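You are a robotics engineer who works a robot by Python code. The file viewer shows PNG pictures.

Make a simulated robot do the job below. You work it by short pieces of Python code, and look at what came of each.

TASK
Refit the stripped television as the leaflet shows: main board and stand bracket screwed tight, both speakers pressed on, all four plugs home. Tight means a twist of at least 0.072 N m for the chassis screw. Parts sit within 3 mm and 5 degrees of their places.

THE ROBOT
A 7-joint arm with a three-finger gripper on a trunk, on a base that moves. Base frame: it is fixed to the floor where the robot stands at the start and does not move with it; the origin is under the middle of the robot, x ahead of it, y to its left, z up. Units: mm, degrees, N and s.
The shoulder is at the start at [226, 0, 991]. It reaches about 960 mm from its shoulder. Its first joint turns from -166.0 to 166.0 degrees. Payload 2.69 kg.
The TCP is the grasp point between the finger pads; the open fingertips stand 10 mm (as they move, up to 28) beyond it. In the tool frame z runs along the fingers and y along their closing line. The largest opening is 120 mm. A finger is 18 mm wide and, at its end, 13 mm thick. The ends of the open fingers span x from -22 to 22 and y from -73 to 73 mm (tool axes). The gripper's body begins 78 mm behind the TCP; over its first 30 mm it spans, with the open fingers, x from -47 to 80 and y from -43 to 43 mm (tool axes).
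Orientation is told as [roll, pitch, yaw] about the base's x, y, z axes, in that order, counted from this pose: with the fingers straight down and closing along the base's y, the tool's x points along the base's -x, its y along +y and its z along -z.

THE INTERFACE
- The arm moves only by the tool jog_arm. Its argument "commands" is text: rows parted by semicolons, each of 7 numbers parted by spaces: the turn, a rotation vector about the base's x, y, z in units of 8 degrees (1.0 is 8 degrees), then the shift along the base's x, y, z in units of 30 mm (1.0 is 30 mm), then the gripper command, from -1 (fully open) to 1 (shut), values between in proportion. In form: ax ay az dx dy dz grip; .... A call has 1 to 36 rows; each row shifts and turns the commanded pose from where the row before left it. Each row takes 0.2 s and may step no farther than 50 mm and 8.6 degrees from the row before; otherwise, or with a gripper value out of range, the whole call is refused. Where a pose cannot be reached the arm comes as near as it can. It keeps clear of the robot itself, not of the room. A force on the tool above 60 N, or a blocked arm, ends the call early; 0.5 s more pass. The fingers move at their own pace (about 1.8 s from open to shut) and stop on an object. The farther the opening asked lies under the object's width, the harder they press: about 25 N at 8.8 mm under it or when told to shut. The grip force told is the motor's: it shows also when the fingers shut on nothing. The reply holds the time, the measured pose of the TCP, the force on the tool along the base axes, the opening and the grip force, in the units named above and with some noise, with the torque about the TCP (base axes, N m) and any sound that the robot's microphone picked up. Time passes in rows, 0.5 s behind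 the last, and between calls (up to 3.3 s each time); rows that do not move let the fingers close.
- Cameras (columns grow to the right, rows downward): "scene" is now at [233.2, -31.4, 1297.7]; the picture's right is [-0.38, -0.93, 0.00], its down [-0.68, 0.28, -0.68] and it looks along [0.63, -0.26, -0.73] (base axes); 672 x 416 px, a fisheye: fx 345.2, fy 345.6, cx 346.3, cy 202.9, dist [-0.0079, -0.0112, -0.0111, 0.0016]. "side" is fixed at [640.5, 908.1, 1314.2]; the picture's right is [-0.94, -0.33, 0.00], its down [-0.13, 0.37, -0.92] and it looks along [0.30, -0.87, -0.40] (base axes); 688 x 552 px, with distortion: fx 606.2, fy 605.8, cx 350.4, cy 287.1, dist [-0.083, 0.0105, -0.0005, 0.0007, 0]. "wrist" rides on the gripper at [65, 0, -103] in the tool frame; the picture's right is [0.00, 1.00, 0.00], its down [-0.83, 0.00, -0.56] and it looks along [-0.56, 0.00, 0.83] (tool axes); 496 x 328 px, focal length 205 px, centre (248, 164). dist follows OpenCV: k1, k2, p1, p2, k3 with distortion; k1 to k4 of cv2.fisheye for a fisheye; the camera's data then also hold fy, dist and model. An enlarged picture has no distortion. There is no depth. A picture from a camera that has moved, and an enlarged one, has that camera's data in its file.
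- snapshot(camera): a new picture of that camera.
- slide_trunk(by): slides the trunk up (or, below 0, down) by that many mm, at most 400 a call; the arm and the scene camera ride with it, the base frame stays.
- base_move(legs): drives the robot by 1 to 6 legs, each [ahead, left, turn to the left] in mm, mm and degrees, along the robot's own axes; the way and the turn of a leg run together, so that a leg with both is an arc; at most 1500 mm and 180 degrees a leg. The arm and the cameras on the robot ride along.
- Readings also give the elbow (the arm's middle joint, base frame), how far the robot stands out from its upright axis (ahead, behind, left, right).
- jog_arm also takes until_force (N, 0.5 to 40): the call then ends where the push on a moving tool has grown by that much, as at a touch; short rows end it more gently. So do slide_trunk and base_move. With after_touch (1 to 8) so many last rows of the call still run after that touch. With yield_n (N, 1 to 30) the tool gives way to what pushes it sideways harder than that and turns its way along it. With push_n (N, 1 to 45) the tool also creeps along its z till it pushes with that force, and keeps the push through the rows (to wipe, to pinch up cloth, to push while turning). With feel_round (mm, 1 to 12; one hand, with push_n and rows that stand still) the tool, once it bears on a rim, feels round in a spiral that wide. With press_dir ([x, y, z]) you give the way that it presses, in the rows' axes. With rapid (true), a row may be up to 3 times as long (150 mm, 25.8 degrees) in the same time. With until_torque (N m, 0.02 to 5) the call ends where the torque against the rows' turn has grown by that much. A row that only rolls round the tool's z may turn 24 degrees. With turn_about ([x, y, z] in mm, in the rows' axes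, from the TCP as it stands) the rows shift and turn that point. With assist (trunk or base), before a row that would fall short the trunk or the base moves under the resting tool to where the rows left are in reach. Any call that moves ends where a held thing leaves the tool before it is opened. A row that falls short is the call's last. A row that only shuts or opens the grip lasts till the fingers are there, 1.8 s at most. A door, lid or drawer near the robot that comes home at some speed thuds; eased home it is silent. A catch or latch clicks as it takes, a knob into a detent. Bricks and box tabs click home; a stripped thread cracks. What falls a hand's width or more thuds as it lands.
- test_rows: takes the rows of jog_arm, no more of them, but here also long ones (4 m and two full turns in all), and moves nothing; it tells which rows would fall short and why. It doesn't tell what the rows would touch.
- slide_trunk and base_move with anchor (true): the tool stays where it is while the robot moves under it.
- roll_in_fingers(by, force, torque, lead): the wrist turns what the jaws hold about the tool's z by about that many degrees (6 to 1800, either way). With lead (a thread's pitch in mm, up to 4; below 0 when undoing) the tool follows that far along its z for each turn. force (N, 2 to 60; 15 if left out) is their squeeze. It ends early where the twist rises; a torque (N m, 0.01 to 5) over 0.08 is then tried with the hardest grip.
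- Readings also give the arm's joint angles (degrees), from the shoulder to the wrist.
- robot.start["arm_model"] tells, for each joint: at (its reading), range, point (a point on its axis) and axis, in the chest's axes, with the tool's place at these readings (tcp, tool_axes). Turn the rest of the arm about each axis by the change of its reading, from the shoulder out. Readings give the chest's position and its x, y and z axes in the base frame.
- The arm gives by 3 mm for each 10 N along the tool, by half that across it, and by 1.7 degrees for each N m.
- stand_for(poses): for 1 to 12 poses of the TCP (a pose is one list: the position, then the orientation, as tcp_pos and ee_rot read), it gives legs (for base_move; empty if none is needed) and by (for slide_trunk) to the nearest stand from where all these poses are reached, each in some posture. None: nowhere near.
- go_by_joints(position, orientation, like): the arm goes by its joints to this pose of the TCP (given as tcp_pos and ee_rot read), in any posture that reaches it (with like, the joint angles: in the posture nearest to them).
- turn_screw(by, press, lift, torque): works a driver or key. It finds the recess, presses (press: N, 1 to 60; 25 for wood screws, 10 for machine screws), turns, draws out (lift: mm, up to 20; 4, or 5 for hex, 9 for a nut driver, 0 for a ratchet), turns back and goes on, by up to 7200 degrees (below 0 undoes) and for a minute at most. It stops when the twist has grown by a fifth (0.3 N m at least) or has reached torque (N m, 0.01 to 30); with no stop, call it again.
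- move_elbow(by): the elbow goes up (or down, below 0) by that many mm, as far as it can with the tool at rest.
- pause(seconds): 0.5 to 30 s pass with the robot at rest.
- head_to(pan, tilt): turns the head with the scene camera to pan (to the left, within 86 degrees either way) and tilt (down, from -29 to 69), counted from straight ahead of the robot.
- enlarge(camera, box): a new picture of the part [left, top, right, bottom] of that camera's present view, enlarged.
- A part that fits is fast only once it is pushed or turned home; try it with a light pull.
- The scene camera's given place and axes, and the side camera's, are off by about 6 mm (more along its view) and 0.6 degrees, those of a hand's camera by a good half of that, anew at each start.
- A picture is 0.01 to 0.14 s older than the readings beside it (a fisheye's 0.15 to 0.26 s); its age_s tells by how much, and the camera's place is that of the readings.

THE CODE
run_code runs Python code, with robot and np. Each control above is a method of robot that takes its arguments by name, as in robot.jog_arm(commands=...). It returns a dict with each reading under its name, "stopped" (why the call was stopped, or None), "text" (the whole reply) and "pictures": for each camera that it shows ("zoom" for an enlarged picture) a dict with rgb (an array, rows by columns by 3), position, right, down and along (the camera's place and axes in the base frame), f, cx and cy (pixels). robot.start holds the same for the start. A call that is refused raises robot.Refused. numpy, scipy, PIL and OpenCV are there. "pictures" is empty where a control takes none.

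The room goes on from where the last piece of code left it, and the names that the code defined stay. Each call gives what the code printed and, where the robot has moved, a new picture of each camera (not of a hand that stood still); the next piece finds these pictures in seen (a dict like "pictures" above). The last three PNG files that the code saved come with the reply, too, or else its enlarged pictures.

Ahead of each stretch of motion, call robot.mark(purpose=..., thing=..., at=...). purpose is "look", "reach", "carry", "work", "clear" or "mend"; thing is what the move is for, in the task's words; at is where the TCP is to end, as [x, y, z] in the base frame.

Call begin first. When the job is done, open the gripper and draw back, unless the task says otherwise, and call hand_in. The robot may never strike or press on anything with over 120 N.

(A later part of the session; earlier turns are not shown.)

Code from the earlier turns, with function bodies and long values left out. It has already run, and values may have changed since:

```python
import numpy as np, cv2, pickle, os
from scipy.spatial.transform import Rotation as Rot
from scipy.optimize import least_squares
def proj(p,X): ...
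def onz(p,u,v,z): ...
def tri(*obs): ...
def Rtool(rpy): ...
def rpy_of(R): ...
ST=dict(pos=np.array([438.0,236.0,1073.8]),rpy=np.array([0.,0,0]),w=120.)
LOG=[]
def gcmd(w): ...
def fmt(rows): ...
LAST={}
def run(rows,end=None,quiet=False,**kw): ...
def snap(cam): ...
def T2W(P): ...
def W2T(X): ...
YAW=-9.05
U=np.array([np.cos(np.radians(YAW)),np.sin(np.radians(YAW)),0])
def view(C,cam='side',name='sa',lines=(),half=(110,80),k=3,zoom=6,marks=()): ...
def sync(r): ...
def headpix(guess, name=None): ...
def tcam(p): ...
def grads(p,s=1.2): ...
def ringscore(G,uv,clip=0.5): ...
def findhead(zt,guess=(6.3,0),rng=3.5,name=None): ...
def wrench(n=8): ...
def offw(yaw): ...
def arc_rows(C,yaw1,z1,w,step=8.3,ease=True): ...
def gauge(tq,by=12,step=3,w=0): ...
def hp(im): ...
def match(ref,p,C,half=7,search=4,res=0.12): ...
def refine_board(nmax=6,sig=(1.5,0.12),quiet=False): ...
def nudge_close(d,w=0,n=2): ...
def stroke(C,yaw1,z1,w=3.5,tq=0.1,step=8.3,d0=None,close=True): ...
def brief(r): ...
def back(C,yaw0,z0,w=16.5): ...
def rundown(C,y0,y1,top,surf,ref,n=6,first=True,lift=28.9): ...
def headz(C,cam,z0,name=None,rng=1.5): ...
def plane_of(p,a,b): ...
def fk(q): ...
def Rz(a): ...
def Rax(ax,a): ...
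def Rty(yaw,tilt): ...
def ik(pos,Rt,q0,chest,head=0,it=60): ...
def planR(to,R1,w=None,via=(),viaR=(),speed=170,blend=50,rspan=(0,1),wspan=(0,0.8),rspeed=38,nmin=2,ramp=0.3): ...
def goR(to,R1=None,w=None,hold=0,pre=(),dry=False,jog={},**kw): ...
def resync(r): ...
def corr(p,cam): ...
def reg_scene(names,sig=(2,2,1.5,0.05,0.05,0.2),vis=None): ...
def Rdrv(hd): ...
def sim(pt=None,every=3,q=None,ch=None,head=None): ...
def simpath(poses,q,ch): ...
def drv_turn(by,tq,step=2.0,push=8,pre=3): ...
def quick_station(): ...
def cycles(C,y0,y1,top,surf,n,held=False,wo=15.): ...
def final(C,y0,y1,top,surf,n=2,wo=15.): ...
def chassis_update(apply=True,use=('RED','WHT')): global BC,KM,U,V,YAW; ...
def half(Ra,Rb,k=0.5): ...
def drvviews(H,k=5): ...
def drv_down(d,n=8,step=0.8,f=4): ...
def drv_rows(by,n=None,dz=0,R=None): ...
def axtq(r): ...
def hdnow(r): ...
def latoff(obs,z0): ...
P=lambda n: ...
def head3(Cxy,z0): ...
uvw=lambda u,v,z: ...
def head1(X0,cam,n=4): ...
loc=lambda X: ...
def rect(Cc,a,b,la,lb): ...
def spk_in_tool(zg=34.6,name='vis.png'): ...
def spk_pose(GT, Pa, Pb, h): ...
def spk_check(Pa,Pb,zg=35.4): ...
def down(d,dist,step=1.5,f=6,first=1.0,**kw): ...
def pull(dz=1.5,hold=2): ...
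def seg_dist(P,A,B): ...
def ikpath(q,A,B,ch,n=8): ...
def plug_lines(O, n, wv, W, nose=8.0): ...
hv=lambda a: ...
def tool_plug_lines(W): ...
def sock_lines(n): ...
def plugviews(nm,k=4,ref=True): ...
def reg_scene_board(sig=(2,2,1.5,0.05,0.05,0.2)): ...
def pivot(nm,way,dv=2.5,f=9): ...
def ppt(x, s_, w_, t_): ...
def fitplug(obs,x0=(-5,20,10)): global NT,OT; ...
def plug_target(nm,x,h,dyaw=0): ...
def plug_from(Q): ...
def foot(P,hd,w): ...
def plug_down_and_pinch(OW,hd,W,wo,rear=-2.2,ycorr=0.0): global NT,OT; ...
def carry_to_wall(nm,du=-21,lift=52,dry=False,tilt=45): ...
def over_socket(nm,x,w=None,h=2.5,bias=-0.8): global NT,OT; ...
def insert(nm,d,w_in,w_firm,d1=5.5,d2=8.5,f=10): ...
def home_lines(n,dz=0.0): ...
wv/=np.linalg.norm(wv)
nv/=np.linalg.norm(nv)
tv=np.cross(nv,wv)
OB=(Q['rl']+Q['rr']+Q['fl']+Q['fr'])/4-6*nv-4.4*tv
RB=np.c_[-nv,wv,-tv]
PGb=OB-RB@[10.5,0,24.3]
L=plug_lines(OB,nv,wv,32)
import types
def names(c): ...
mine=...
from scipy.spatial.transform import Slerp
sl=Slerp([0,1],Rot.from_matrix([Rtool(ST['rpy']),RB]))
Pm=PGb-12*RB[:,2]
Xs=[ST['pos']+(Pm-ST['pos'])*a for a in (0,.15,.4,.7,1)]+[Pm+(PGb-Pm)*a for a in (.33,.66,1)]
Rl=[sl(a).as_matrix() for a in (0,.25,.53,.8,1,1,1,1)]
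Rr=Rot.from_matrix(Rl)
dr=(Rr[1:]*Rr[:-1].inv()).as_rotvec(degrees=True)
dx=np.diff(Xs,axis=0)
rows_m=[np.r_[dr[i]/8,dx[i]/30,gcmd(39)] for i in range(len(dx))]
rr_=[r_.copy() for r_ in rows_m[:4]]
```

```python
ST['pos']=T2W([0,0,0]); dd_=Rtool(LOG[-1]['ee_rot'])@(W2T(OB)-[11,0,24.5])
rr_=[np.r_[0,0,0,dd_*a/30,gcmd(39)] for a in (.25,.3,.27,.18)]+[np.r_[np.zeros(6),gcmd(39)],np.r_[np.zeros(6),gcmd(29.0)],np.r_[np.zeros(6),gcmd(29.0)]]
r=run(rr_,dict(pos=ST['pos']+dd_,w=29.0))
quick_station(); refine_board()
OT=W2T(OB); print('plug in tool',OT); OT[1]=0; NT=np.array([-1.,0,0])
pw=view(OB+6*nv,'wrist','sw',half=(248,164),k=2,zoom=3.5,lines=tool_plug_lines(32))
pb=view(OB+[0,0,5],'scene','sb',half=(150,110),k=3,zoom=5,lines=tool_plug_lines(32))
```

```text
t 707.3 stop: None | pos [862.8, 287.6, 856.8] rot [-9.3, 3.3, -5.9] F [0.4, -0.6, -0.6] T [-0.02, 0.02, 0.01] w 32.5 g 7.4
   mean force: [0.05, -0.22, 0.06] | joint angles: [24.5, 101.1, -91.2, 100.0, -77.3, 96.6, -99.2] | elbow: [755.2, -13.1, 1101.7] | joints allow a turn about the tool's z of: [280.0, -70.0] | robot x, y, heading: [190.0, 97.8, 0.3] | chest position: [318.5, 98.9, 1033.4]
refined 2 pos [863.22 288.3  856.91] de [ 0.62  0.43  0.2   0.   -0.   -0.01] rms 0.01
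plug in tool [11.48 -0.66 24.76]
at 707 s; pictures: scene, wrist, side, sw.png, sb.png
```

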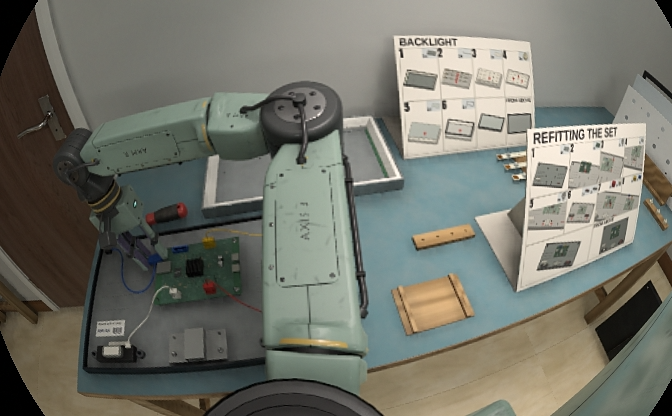

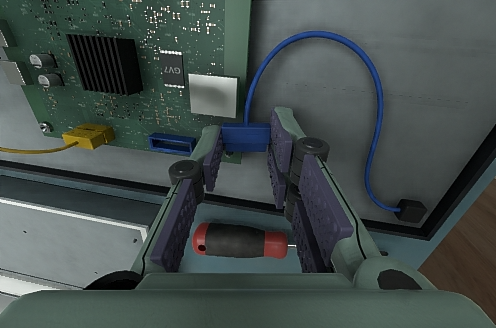

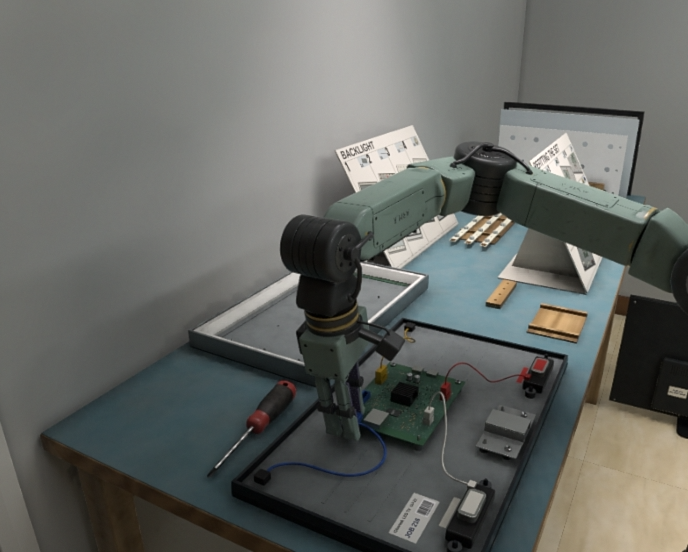

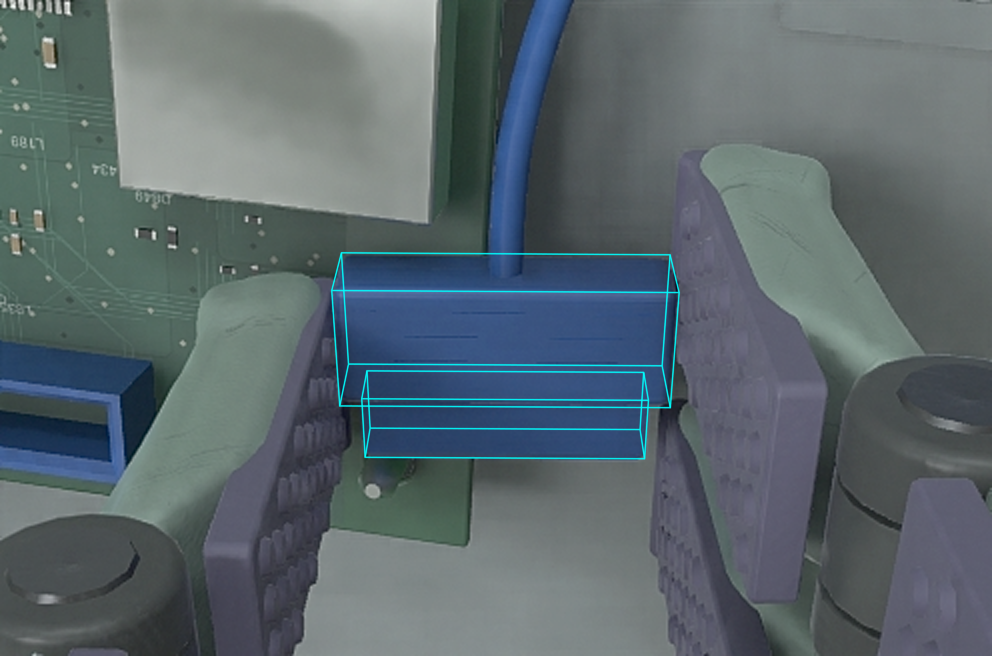

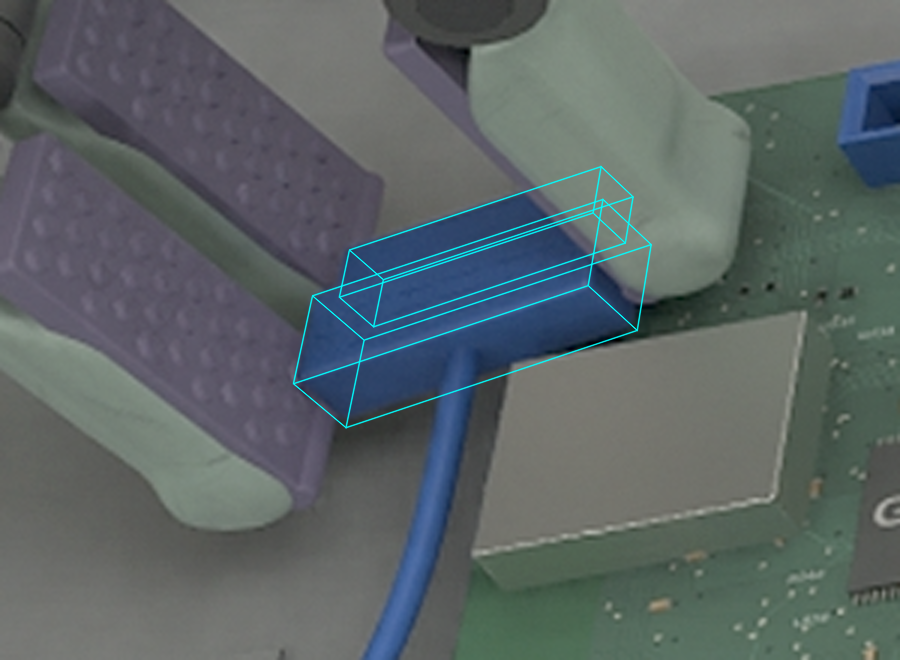

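```python
print('rim',loc(onz(corr(snap('wrist'),'wrist'),248,192,815.3)))
Rf=Rty(YAW,0); Pf=uvw(55,121,819.8)-Rf@OT
ST['pos']=T2W([0,0,0]); ST['rpy']=np.array(LOG[-1]['ee_rot'],float)
kw=dict(via=[ST['pos']+[0,0,18],Pf+[0,0,28]],blend=10,rspan=(.15,.8),speed=60)
rows,end=planR(Pf+[0,0,3.5],Rf,None,**kw); Xq,Rq=LAST['traj']
for x_,R_ in zip(Xq,Rq): print(loc(x_+R_@[-9,-16,28]).round(0),loc(x_+R_@[9,-29.5,28]).round(0))
robot.mark(purpose='mend',thing='blue plug',at=Pf.tolist())
r=goR(Pf+[0,0,3.5],Rf,None,hold=1,**kw)
quick_station(); refine_board()
print('plug',loc(T2W(OT)))
pw=view(T2W(OT+6*NT),'wrist','sw',half=(248,164),k=2,zoom=3.5,lines=tool_plug_lines(32))
pb=view(T2W(OT+6*NT),'scene','sb',half=(150,110),k=3,zoom=5,lines=tool_plug_lines(32))
```

```text
rim [ 98.07  91.58 815.3 ]
[ 50.  73. 831.] [ 33.  59. 835.]
[ 50.  73. 833.] [ 33.  59. 836.]
[ 50.  73. 841.] [ 33.  59. 844.]
[ 54.  78. 848.] [ 37.  64. 851.]
[ 61.  87. 847.] [ 44.  73. 849.]
[ 69.  96. 846.] [ 51.  82. 847.]
[ 75. 104. 840.] [ 57.  90. 840.]
[ 75. 105. 829.] [ 57.  91. 829.]
[ 75. 105. 822.] [ 57.  91. 822.]
[ 75. 105. 820.] [ 57.  91. 820.]
t 709.6 stop: None | pos [891.5, 311.8, 847.1] rot [-0.2, 0.4, -9.2] F [-0.9, 0.5, -0.7] T [-0.03, -0.02, 0.0] w 32.5 g 7.5
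   joint angles: [25.6, 98.4, -90.0, 98.8, -81.4, 88.9, -97.7] | elbow: [753.6, -21.0, 1086.4] | joints allow a turn about the tool's z of: [280.0, -70.0] | robot x, y, heading: [190.0, 97.8, 0.3] | chest position: [318.5, 98.9, 1033.4]
refined 1 pos [892.1  311.63 846.77] de [ 0.45  0.14 -0.05  0.   -0.    0.01] rms 0.0
plug [ 54.27 120.26 822.08]
at 710 s; pictures: scene, wrist, side, sw.png, sb.png
```

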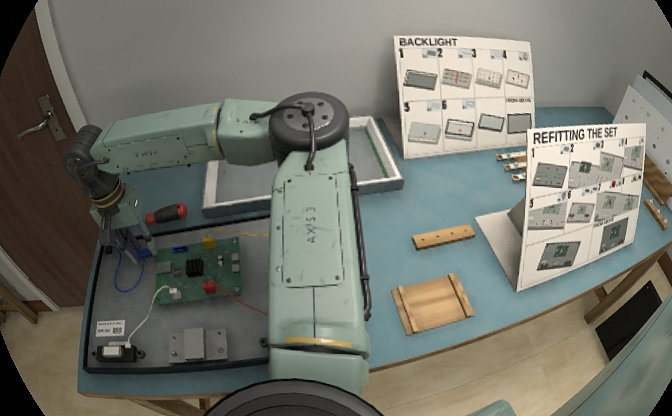

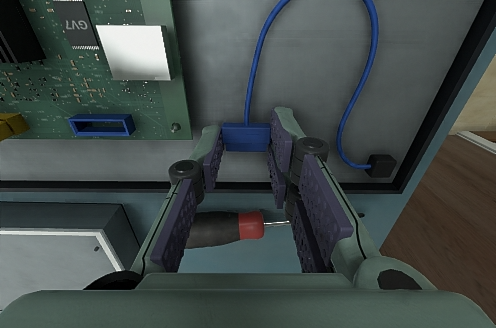

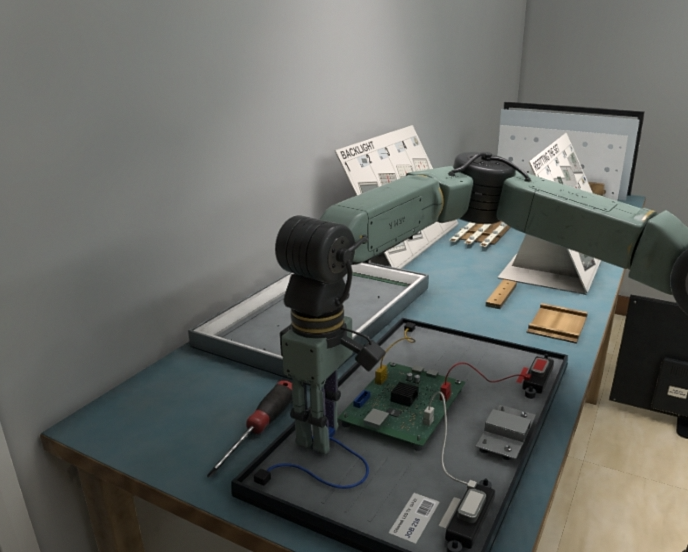

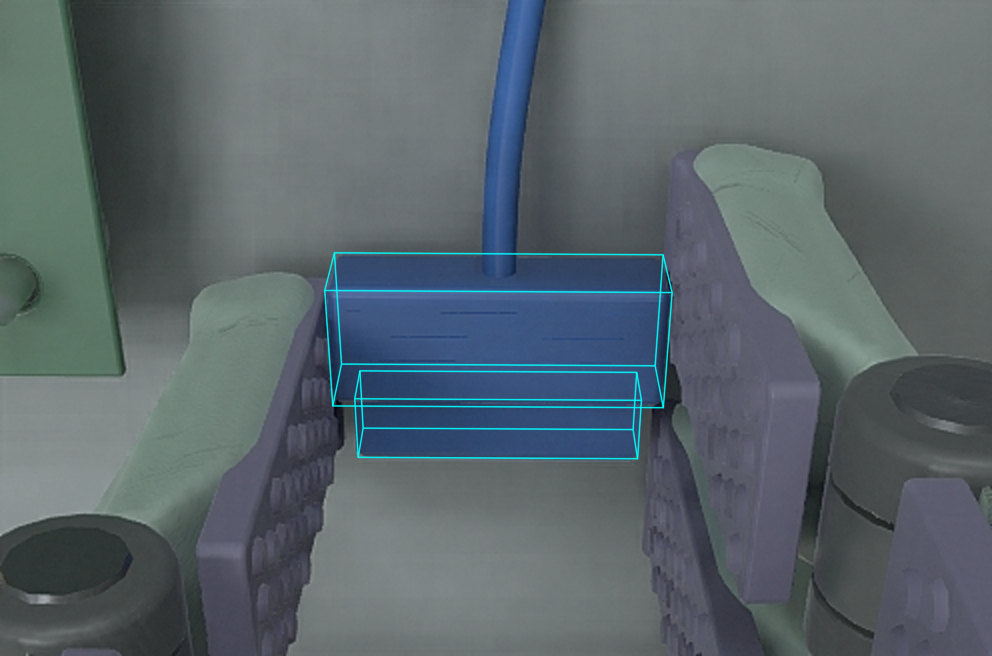

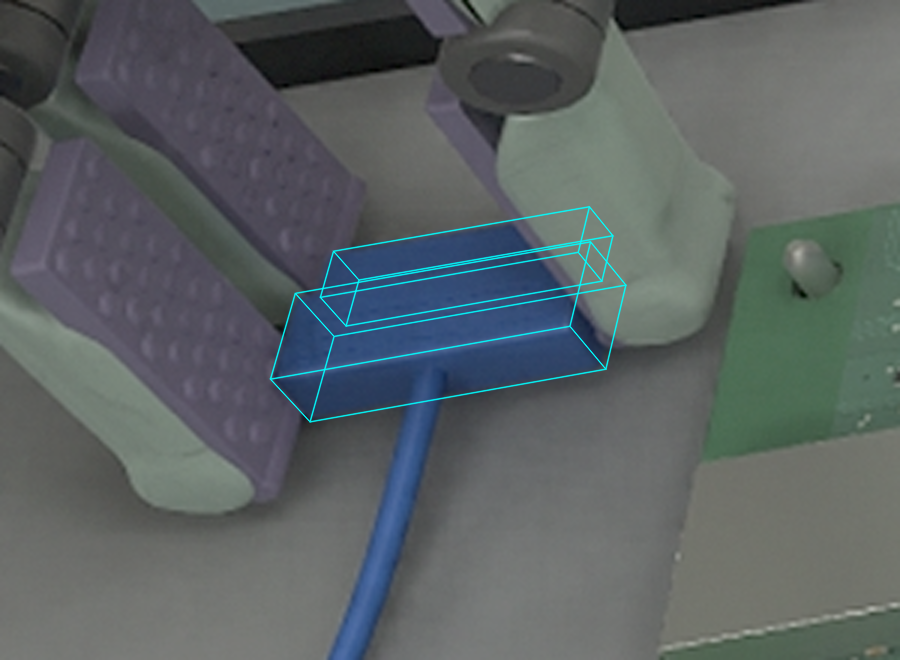

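```python
OW=T2W(OT); OW[2]=819.8; hd=LOG[-1]['ee_rot'][2]
ST['pos']=T2W([0,0,0])
sh=-14.7*hv(hd)
rr_=[np.r_[0,0,0,0,0,-2.1/30,gcmd(29)],np.r_[np.zeros(6),gcmd(29)],np.r_[np.zeros(6),gcmd(38)]]+[np.r_[0,0,0,sh*a/30,gcmd(38)] for a in (.25,.45,.3)]
r=run(rr_,dict(pos=ST['pos']+sh+[0,0,-2.1],w=38))
quick_station(); refine_board()
print('plug in tool',W2T(OW))
L=plug_lines(OW,hv(hd),hv(hd+90),32)
pw=view(OW+6*U,'wrist','sw',half=(248,164),k=2,zoom=3.5,lines=L)
pb=view(OW+6*U,'scene','sb',half=(150,110),k=3,zoom=5,lines=L)
```

```text
t 711.4 stop: None | pos [876.5, 316.1, 847.0] rot [-0.2, 0.3, -9.2] F [-0.2, -0.1, 0.2] T [-0.01, 0.01, -0.01] w 37.7 g 0.1
   joint angles: [25.9, 98.5, -90.0, 101.6, -81.5, 88.5, -95.1] | elbow: [756.8, -21.8, 1087.7] | joints allow a turn about the tool's z of: [270.0, -70.0] | robot x, y, heading: [190.0, 97.8, 0.3] | chest position: [318.4, 98.9, 1033.4]
refined 1 pos [876.76 316.34 845.46] de [ 0.08  0.4  -0.43  0.01 -0.    0.  ] rms 0.0
plug in tool [-4.38 -2.21 25.65]
at 712 s; pictures: scene, wrist, side, sw.png, sb.png
```

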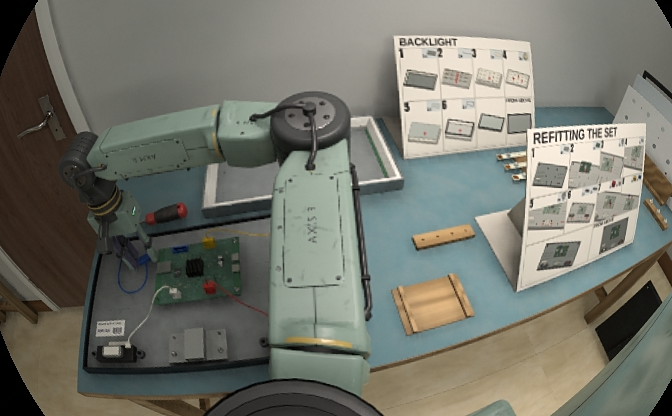

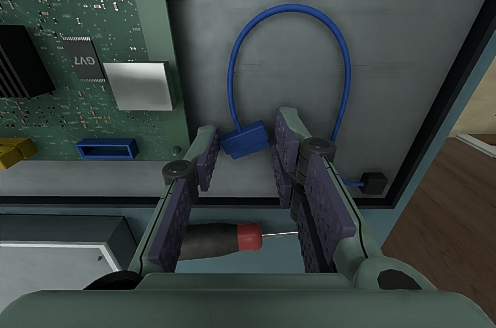

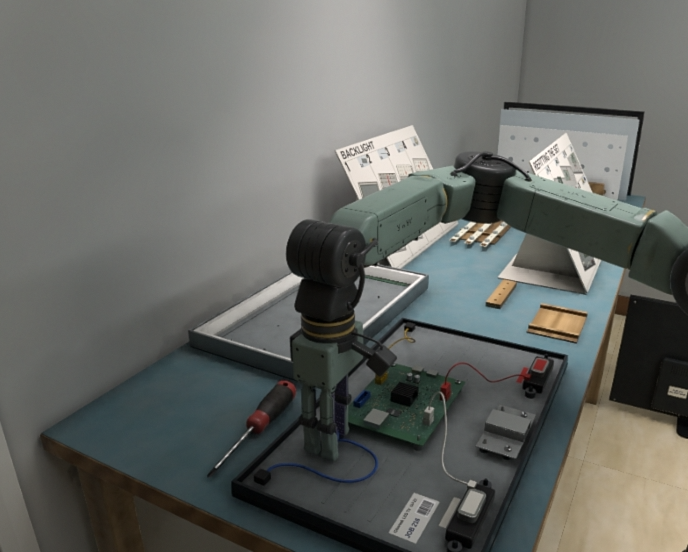

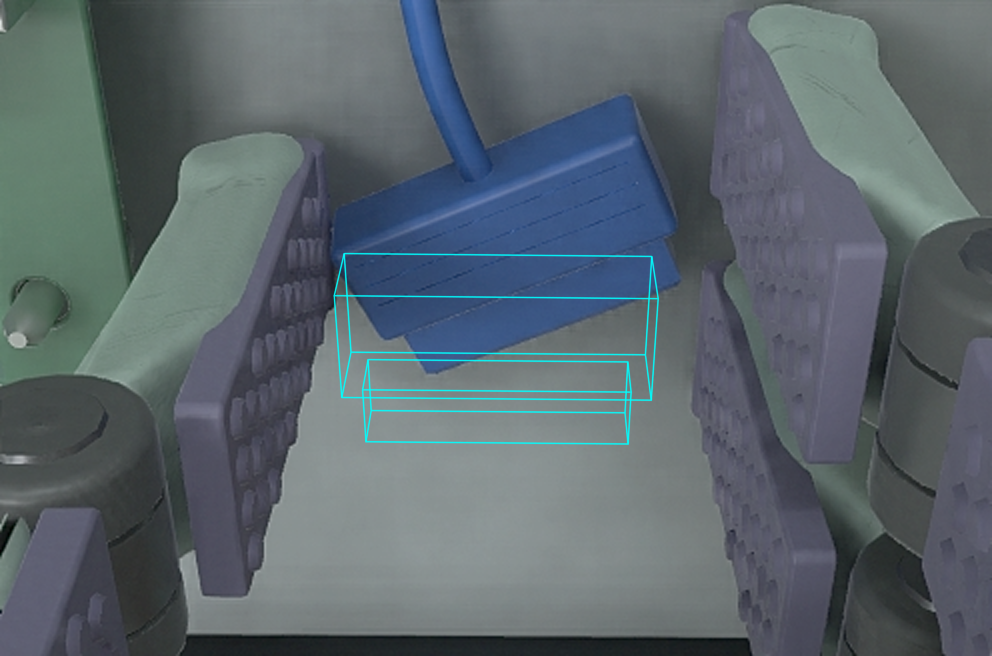

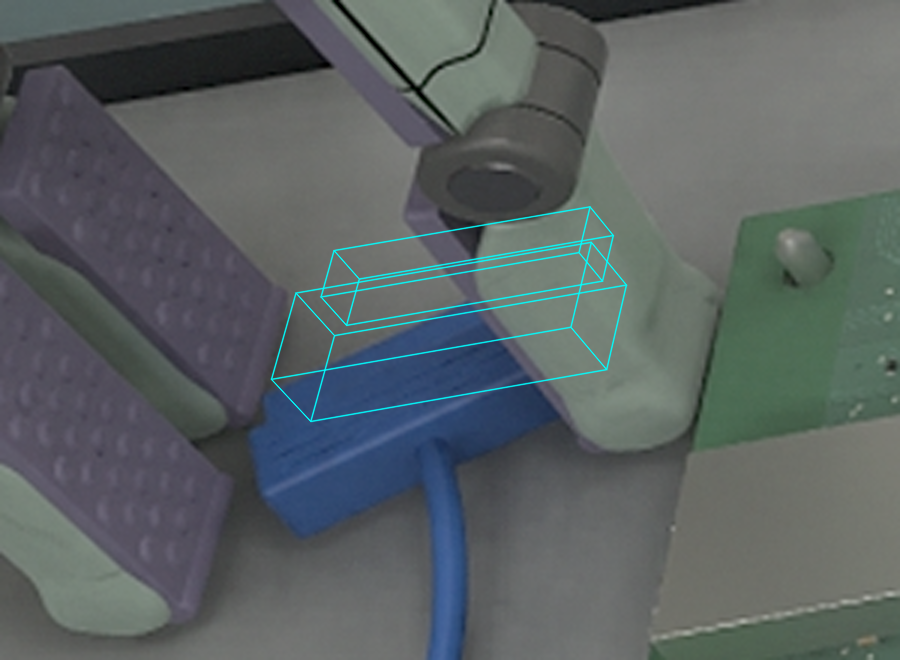

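```python
for k_,(a_,b_) in dict(rl=((637,137),(263,497)),fl=((678,225),(250,437)),nl=((680,283),(265,397))).items():
    t_=tri((pw,*a_),(pb,*b_)); print(k_,loc(t_[0]),t_[1])
Qb={k_:onz(pw,*uv_,824.1) for k_,uv_ in dict(rr=(332,256),rl=(638,137),fl=(679,226),fr=(386,341)).items()}
for k_ in Qb: print(k_,loc(Qb[k_]),W2T(Qb[k_]))
OW,hd=plug_from(Qb)
L=plug_lines(OW,hv(hd),hv(hd+90),32)
PGp=np.r_[(OW-3.1*hv(hd))[:2],844.3]
for l_ in foot(PGp,hd,38): print([loc(p_)[:2].round(1).tolist() for p_ in l_])
pw=view(OW+6*U,'wrist','sw',half=(248,164),k=2,zoom=3,lines=L+foot(PGp,hd,38))
```

```text
rl [ 37.16 133.2  824.96] [0.15, 0.15]
fl [ 47.17 137.7  823.09] [0.34, 0.34]
nl [ 54.55 138.69 820.8 ] [0.12, 0.12]
rr [ 49.96 104.31 824.1 ] [ -0.03 -18.18  21.43]
rl [ 37.37 133.43 824.1 ] [12.54 10.95 21.38]
fl [ 46.44 137.82 824.1 ] [ 3.47 15.34 21.32]
fr [ 59.53 109.11 824.1 ] [ -9.6  -13.39  21.36]
hd 17.1 14.8 O [869.08 313.62 819.8 ] [ 42.87 118.67 819.8 ] W 31.640156613628037 [np.float64(824.1), np.float64(824.1), np.float64(824.1), np.float64(824.1)]
[[46.7, 155.6], [52.1, 143.8], [12.1, 125.5], [6.7, 137.3], [46.7, 155.6]]
[[56.1, 103.9], [61.6, 92.0], [45.2, 84.5], [39.8, 96.4], [56.1, 103.9]]
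at 712 s; pictures: sw.png
```

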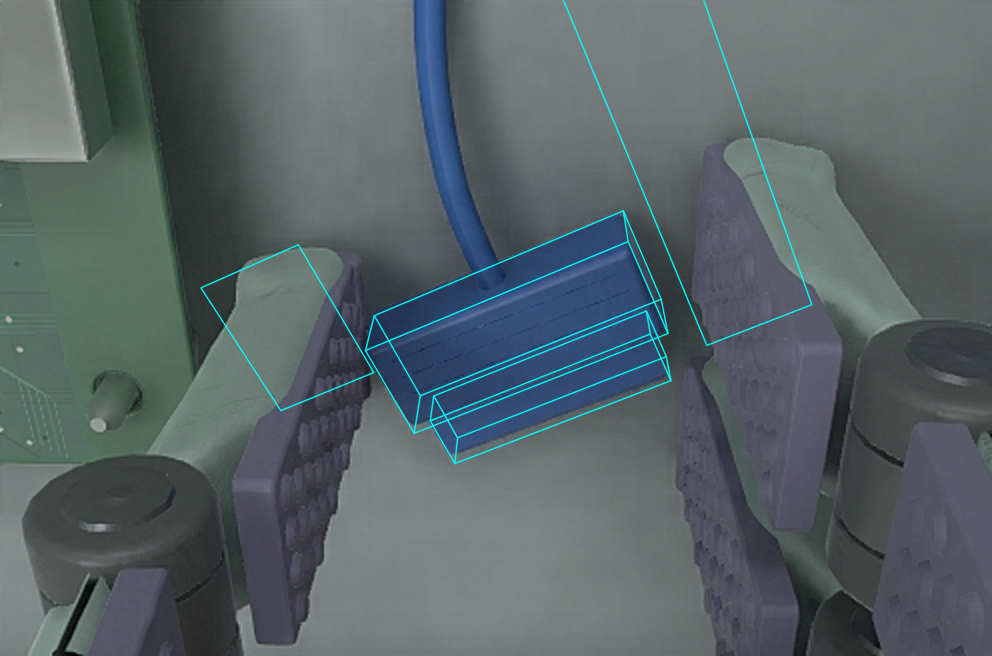

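```python
pw=view(OW+6*hv(hd),'wrist','sw',half=(248,164),k=2,zoom=5)
pb=view(OW+6*hv(hd),'scene','sb',half=(140,110),k=4,zoom=6)
```

```text
at 712 s; pictures: sw.png, sb.png
```

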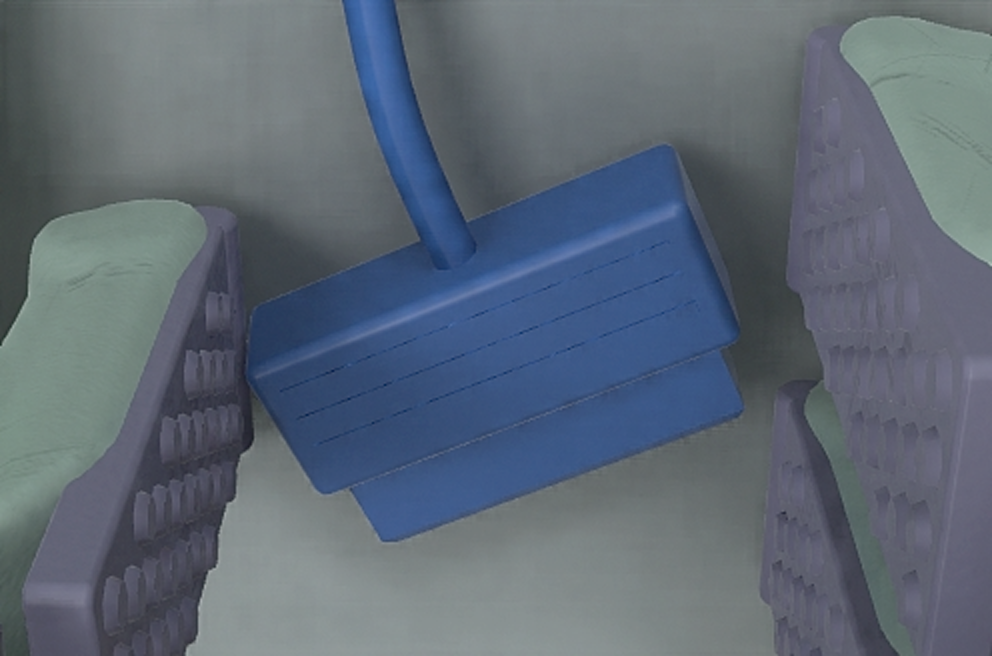

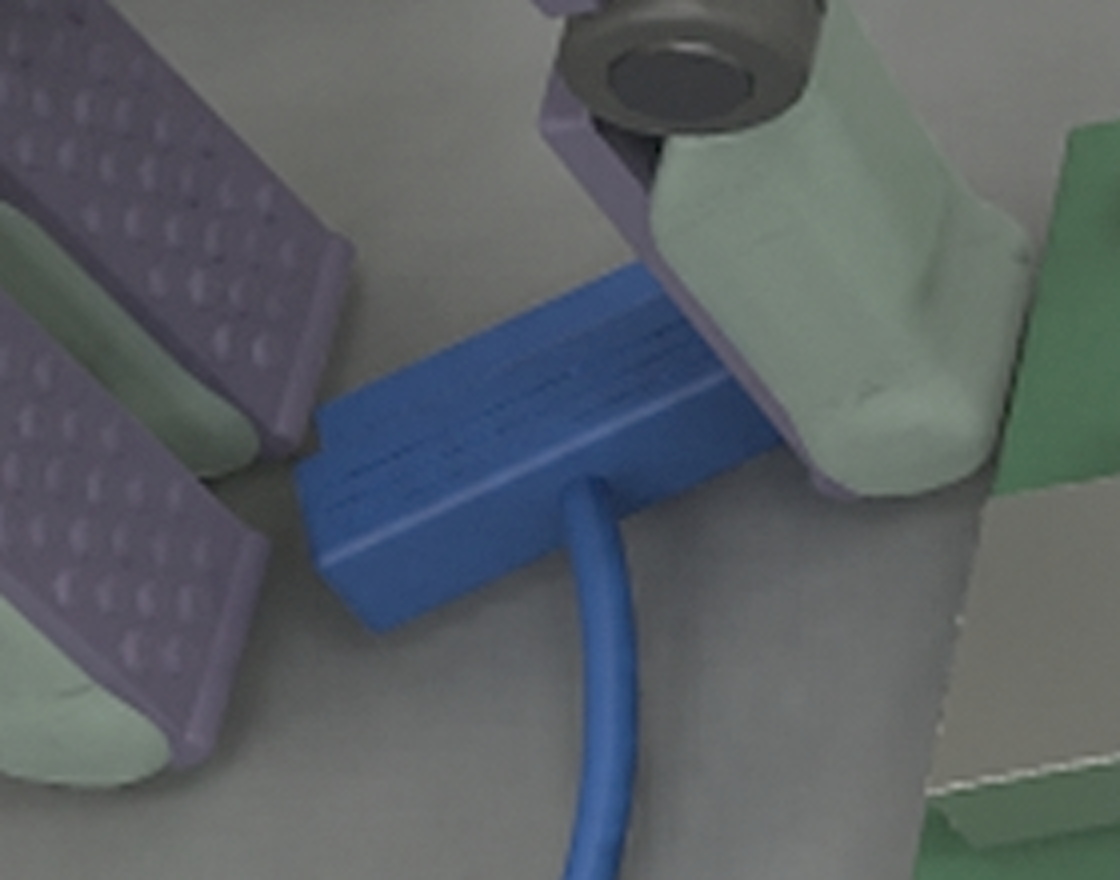

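```python
PM=dict(rl=(0.35,15.7,4.3),rr=(0.35,-15.7,4.3),fl=(11.7,15.7,4.3),fr=(11.7,-15.7,4.3),rlb=(0.35,15.7,-4.2),rrb=(0.35,-15.7,-4.2),nl=(18.6,14,2.9),nr=(18.6,-14,2.9))
def fit6(obs,O0,h0):
    def res(z):
        R=Rot.from_euler('xyz',z[3:],degrees=True).as_matrix(); o=[]
        for p,dct in obs:
            for k_,uv_ in dct.items():
                X_=z[:3]+R@PM[k_]; o+=list((np.array(proj(p,X_))-uv_)*np.linalg.norm(X_-p['position'])/p['f'])
        return o
    f_=least_squares(res,np.r_[O0,0,0,h0]); z=f_.x; print('O',loc(z[:3]),'rpy',z[3:],'rms',np.sqrt(np.mean(f_.fun**2)).round(2))
    return z[:3],Rot.from_euler('xyz',z[3:],degrees=True).as_matrix(),z[3:]
OB,RP,eul=fit6([(pw,dict(rl=(685,205),rr=(247,372),fl=(741,340),fr=(322,496),rlb=(673,143),rrb=(253,309),nl=(745,415),nr=(385,545))),(pb,dict(rl=(317,568),fl=(294,465),rlb=(378,635),nl=(317,410)))],OW,hd)
hd=eul[2]; L=plug_lines(OB,RP[:,0],RP[:,1],32)
Rg=Rty(hd,0); Cp=OB+4*RP[:,0]
wo=42; PGp=Cp-Rg@[-7.1,-3.0,24.0]; print(PGp,'tip z',PGp[2]-28)
Ps=T2W([0,0,0]); Rs0=Rtool(LOG[-1]['ee_rot']); cth=np.array([0,-18.85,22]); Cs=Ps+Rs0@cth; Ce=PGp+Rg@[0,-21,22]
sl=Slerp([0,1],Rot.from_matrix([Rs0,Rg])); Xs=[Ps]; Rl=[Rs0]
for a in (.12,.37,.63,.87,1):
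    R_=sl(a).as_matrix(); Rl.append(R_); Xs.append(Cs+(Ce-Cs)*a-R_@[0,-21 if a>.2 else -19.8,22])
for x_,R_ in zip(Xs,Rl): print({k_:(R_.T@(OB+RP@PM[k_]-x_))[:2].round(1).tolist() for k_ in ('rr','fr','fl','nl')}, loc(x_+R_@[9,-34.3,22])[:2].round(1))
view(OW+6*hv(hd),'wrist','sw',half=(248,164),k=2,zoom=3,lines=L+foot(PGp,hd,wo));
```

```text
O [ 42.81 118.56 820.22] rpy [-0.54  6.92 13.64] rms 0.17
[865.26 315.7  843.74] tip z 815.7372178190382
{'rr': [0.2, -18.0], 'fr': [-10.2, -13.7], 'fl': [2.0, 15.3], 'nl': [-4.8, 16.3]} [40.8 88.2]
{'rr': [-0.2, -18.7], 'fr': [-10.8, -14.8], 'fl': [0.0, 14.7], 'nl': [-6.9, 15.4]} [41.2 88.4]
{'rr': [-1.2, -19.3], 'fr': [-12.1, -16.5], 'fl': [-4.3, 13.9], 'nl': [-11.2, 13.9]} [41.8 88.1]
{'rr': [-2.3, -18.9], 'fr': [-13.4, -17.2], 'fl': [-8.8, 13.8], 'nl': [-15.6, 13.1]} [42.5 86.7]
{'rr': [-3.4, -18.7], 'fr': [-14.6, -18.1], 'fl': [-13.0, 13.3], 'nl': [-19.7, 11.9]} [43.3 85.6]
{'rr': [-4.0, -18.7], 'fr': [-15.3, -18.7], 'fl': [-15.2, 12.7], 'nl': [-21.9, 11.0]} [43.7 85. ]
at 712 s; pictures: sw.png
```

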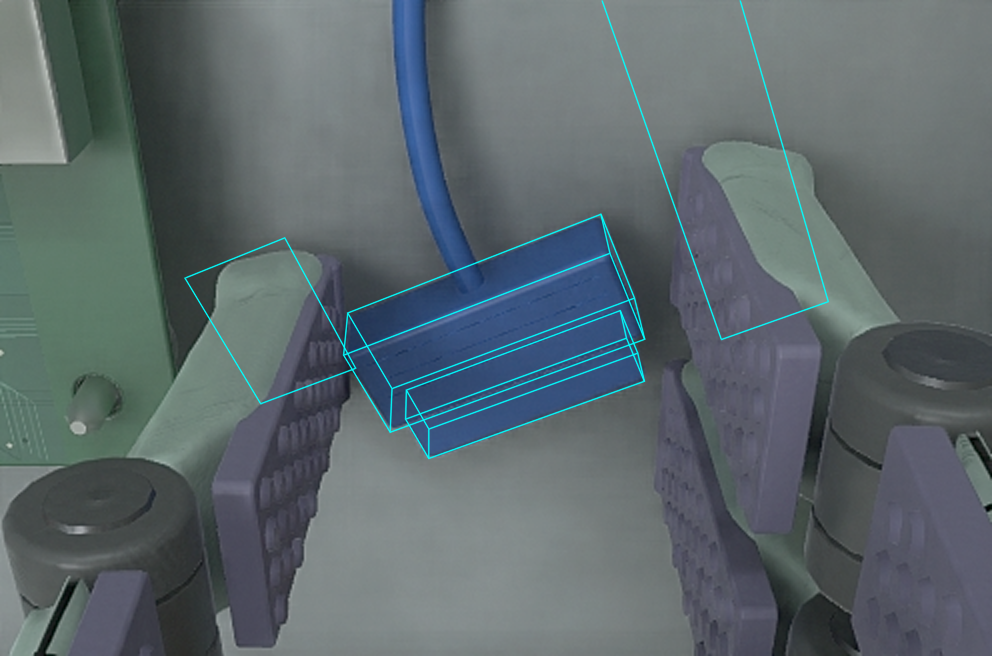

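```python
Xs=np.array(Xs); Xs[:,2]=np.linspace(Ps[2],845.0,len(Xs))
Rr=Rot.from_matrix(Rl); dr=(Rr[1:]*Rr[:-1].inv()).as_rotvec(degrees=True); dx=np.diff(Xs,axis=0)
robot.mark(purpose='mend',thing='blue plug',at=Xs[-1].tolist())
r=run([np.r_[dr[i]/8,dx[i]/30,gcmd(42)] for i in range(len(dx))]+[np.r_[np.zeros(6),gcmd(42)]],dict(pos=Xs[-1],rpy=rpy_of(Rg),w=42))
quick_station(); refine_board()
print('plug in tool',W2T(OB))
pw=view(OB+6*hv(hd),'wrist','sw',half=(248,164),k=2,zoom=4,lines=L)
pb=view(OB+6*hv(hd),'scene','sb',half=(140,110),k=4,zoom=6,lines=L)
```

```text
t 712.9 stop: None | pos [864.3, 314.4, 845.5] rot [0.3, -0.1, 13.8] F [0.0, 2.0, -0.9] T [0.09, 0.02, -0.01] w 41.1 g 0.0
   joint angles: [27.1, 97.5, -88.9, 104.5, -82.3, 88.8, -116.4] | elbow: [751.3, -30.9, 1080.4] | joints allow a turn about the tool's z of: [290.0, -50.0] | robot x, y, heading: [190.0, 97.8, 0.3] | chest position: [318.5, 99.1, 1033.4]
refined 1 pos [864.99 314.51 844.82] de [ 0.29  0.51 -0.32  0.01 -0.    0.  ] rms 0.0
plug in tool [-3.64 -2.06 24.59]
at 713 s; pictures: scene, wrist, side, sw.png, sb.png
```

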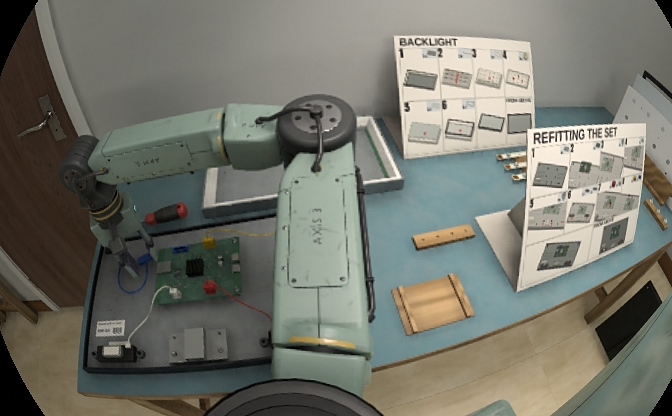

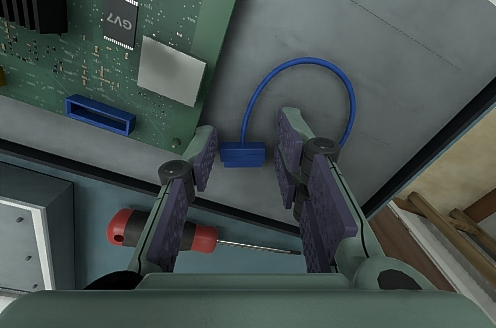

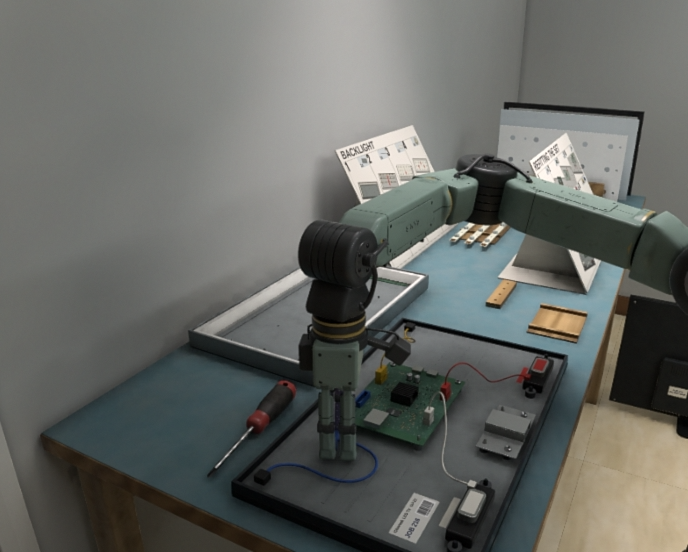

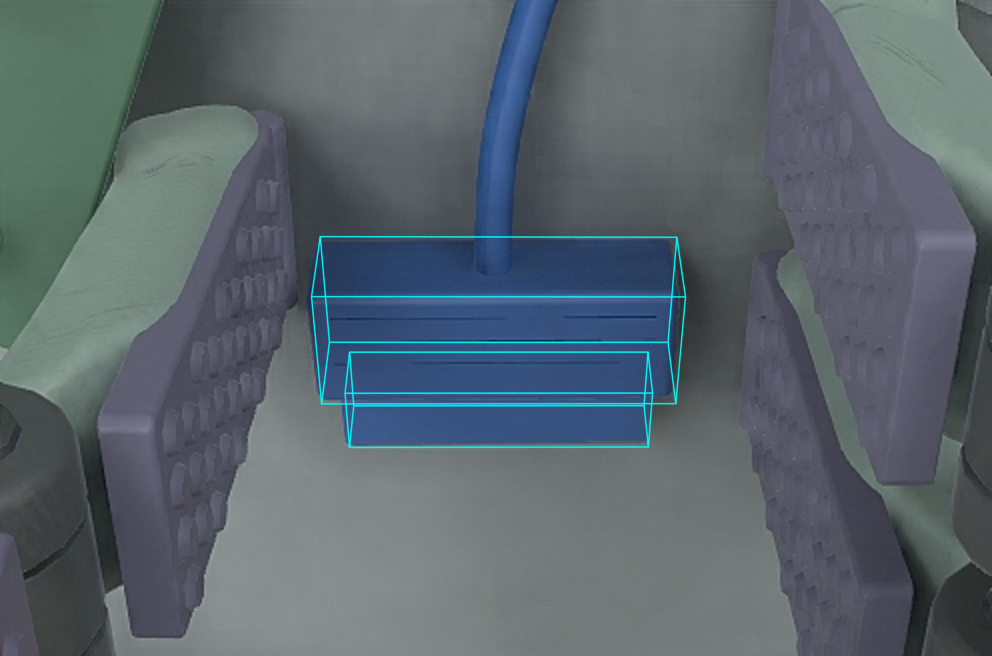

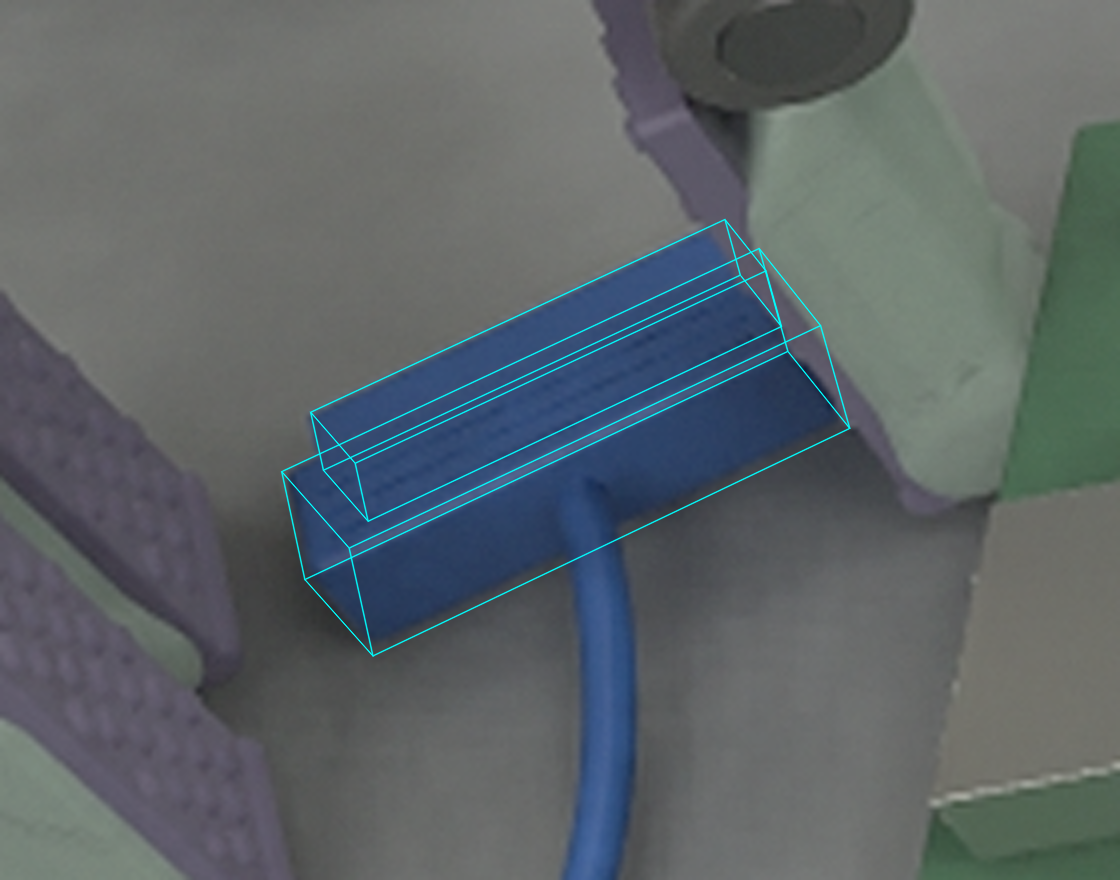

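```python
ST['pos']=T2W([0,0,0]); dd_=0.4*hv(hd)-1.3*hv(hd+90)+[0,0,-0.3]
r=run([np.r_[0,0,0,dd_*0.2/30,gcmd(36)],np.r_[0,0,0,dd_*0.8/30,gcmd(32.9)],np.r_[np.zeros(6),gcmd(29.7)],np.r_[np.zeros(6),gcmd(29.7)]],dict(pos=ST['pos']+dd_,w=29.7))
quick_station(); refine_board()
OT=W2T(OB+[0,0,0.5]); print(OT); OT[1]=0; a_=np.radians(9); NT=np.array([-np.cos(a_),0,np.sin(a_)])
pw=view(OB+6*hv(hd),'wrist','sw',half=(248,164),k=2,zoom=4,lines=tool_plug_lines(32))
pb=view(OB+6*hv(hd),'scene','sb',half=(140,110),k=4,zoom=6,lines=tool_plug_lines(32))
carry_to_wall('blue',du=-21,lift=44,dry=True,tilt=40)
```

```text
t 714.1 stop: None | pos [864.9, 312.0, 845.5] rot [0.3, 0.0, 13.8] F [0.8, -0.9, 0.2] T [-0.03, -0.02, 0.03] w 32.0 g 6.1
   mean force: [0.25, -0.3, 0.56] | joint angles: [27.4, 97.5, -88.9, 104.4, -82.3, 88.9, -116.7] | elbow: [749.6, -30.7, 1081.1] | joints allow a turn about the tool's z of: [290.0, -50.0] | robot x, y, heading: [190.0, 97.8, 0.3] | chest position: [318.5, 98.9, 1033.4]
refined 1 pos [866.16 312.86 845.46] de [ 0.21 -0.31  0.37 -0.01 -0.    0.  ] rms 0.0
[-2.93 -0.17 24.74]
[ 52. 146. 818.] [ 60. 126. 818.] [ 11. 129. 818.]
[ 52. 146. 819.] [ 60. 126. 820.] [ 11. 129. 819.]
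[ 52. 146. 826.] [ 60. 126. 827.] [ 11. 129. 826.]
[ 51. 146. 837.] [ 59. 125. 838.] [ 10. 130. 839.]
[ 50. 141. 849.] [ 57. 120. 850.] [  8. 127. 856.]
[ 48. 129. 856.] [ 54. 107. 857.] [  7. 117. 867.]
[ 46. 113. 856.] [ 50.  91. 856.] [  6. 105. 872.]
[ 43.  97. 855.] [ 47.  76. 855.] [  5.  92. 875.]
[ 41.  82. 854.] [ 43.  60. 855.] [  4.  79. 879.]
[ 38.  67. 851.] [ 39.  45. 852.] [  4.  67. 879.]
[ 38.  59. 842.] [ 39.  37. 843.] [  4.  59. 871.]
[ 38.  59. 836.] [ 39.  37. 836.] [  4.  59. 864.]
[ 38.  59. 834.] [ 39.  37. 835.] [  4.  59. 862.]
0 q [  27.   98.  -89.  104.  -82.   89. -117.] e 0.0 el [ 752.  -32. 1081.] wr [ 867.  312. 1081.] tcp [866. 313. 845.] 
4 q [  26.   99.  -86.   97.  -73.   95. -117.] e 0.0 el [ 754.  -22. 1092.] wr [ 900.  308. 1113.] tcp [866. 309. 880.] 
8 q [  28.   97.  -90.   83.  -53.  106. -115.] e 0.0 el [ 751.  -37. 1075.] wr [ 985.  239. 1086.] tcp [856. 255. 889.] 
12 q [  30.   94.  -92.   81.  -50.  107. -115.] e 0.0 el [ 748.  -48. 1057.] wr [1002.  209. 1050.] tcp [853. 233. 870.] 
12 every row is in reach
at 714 s; pictures: scene, wrist, side, sw.png, sb.png
```

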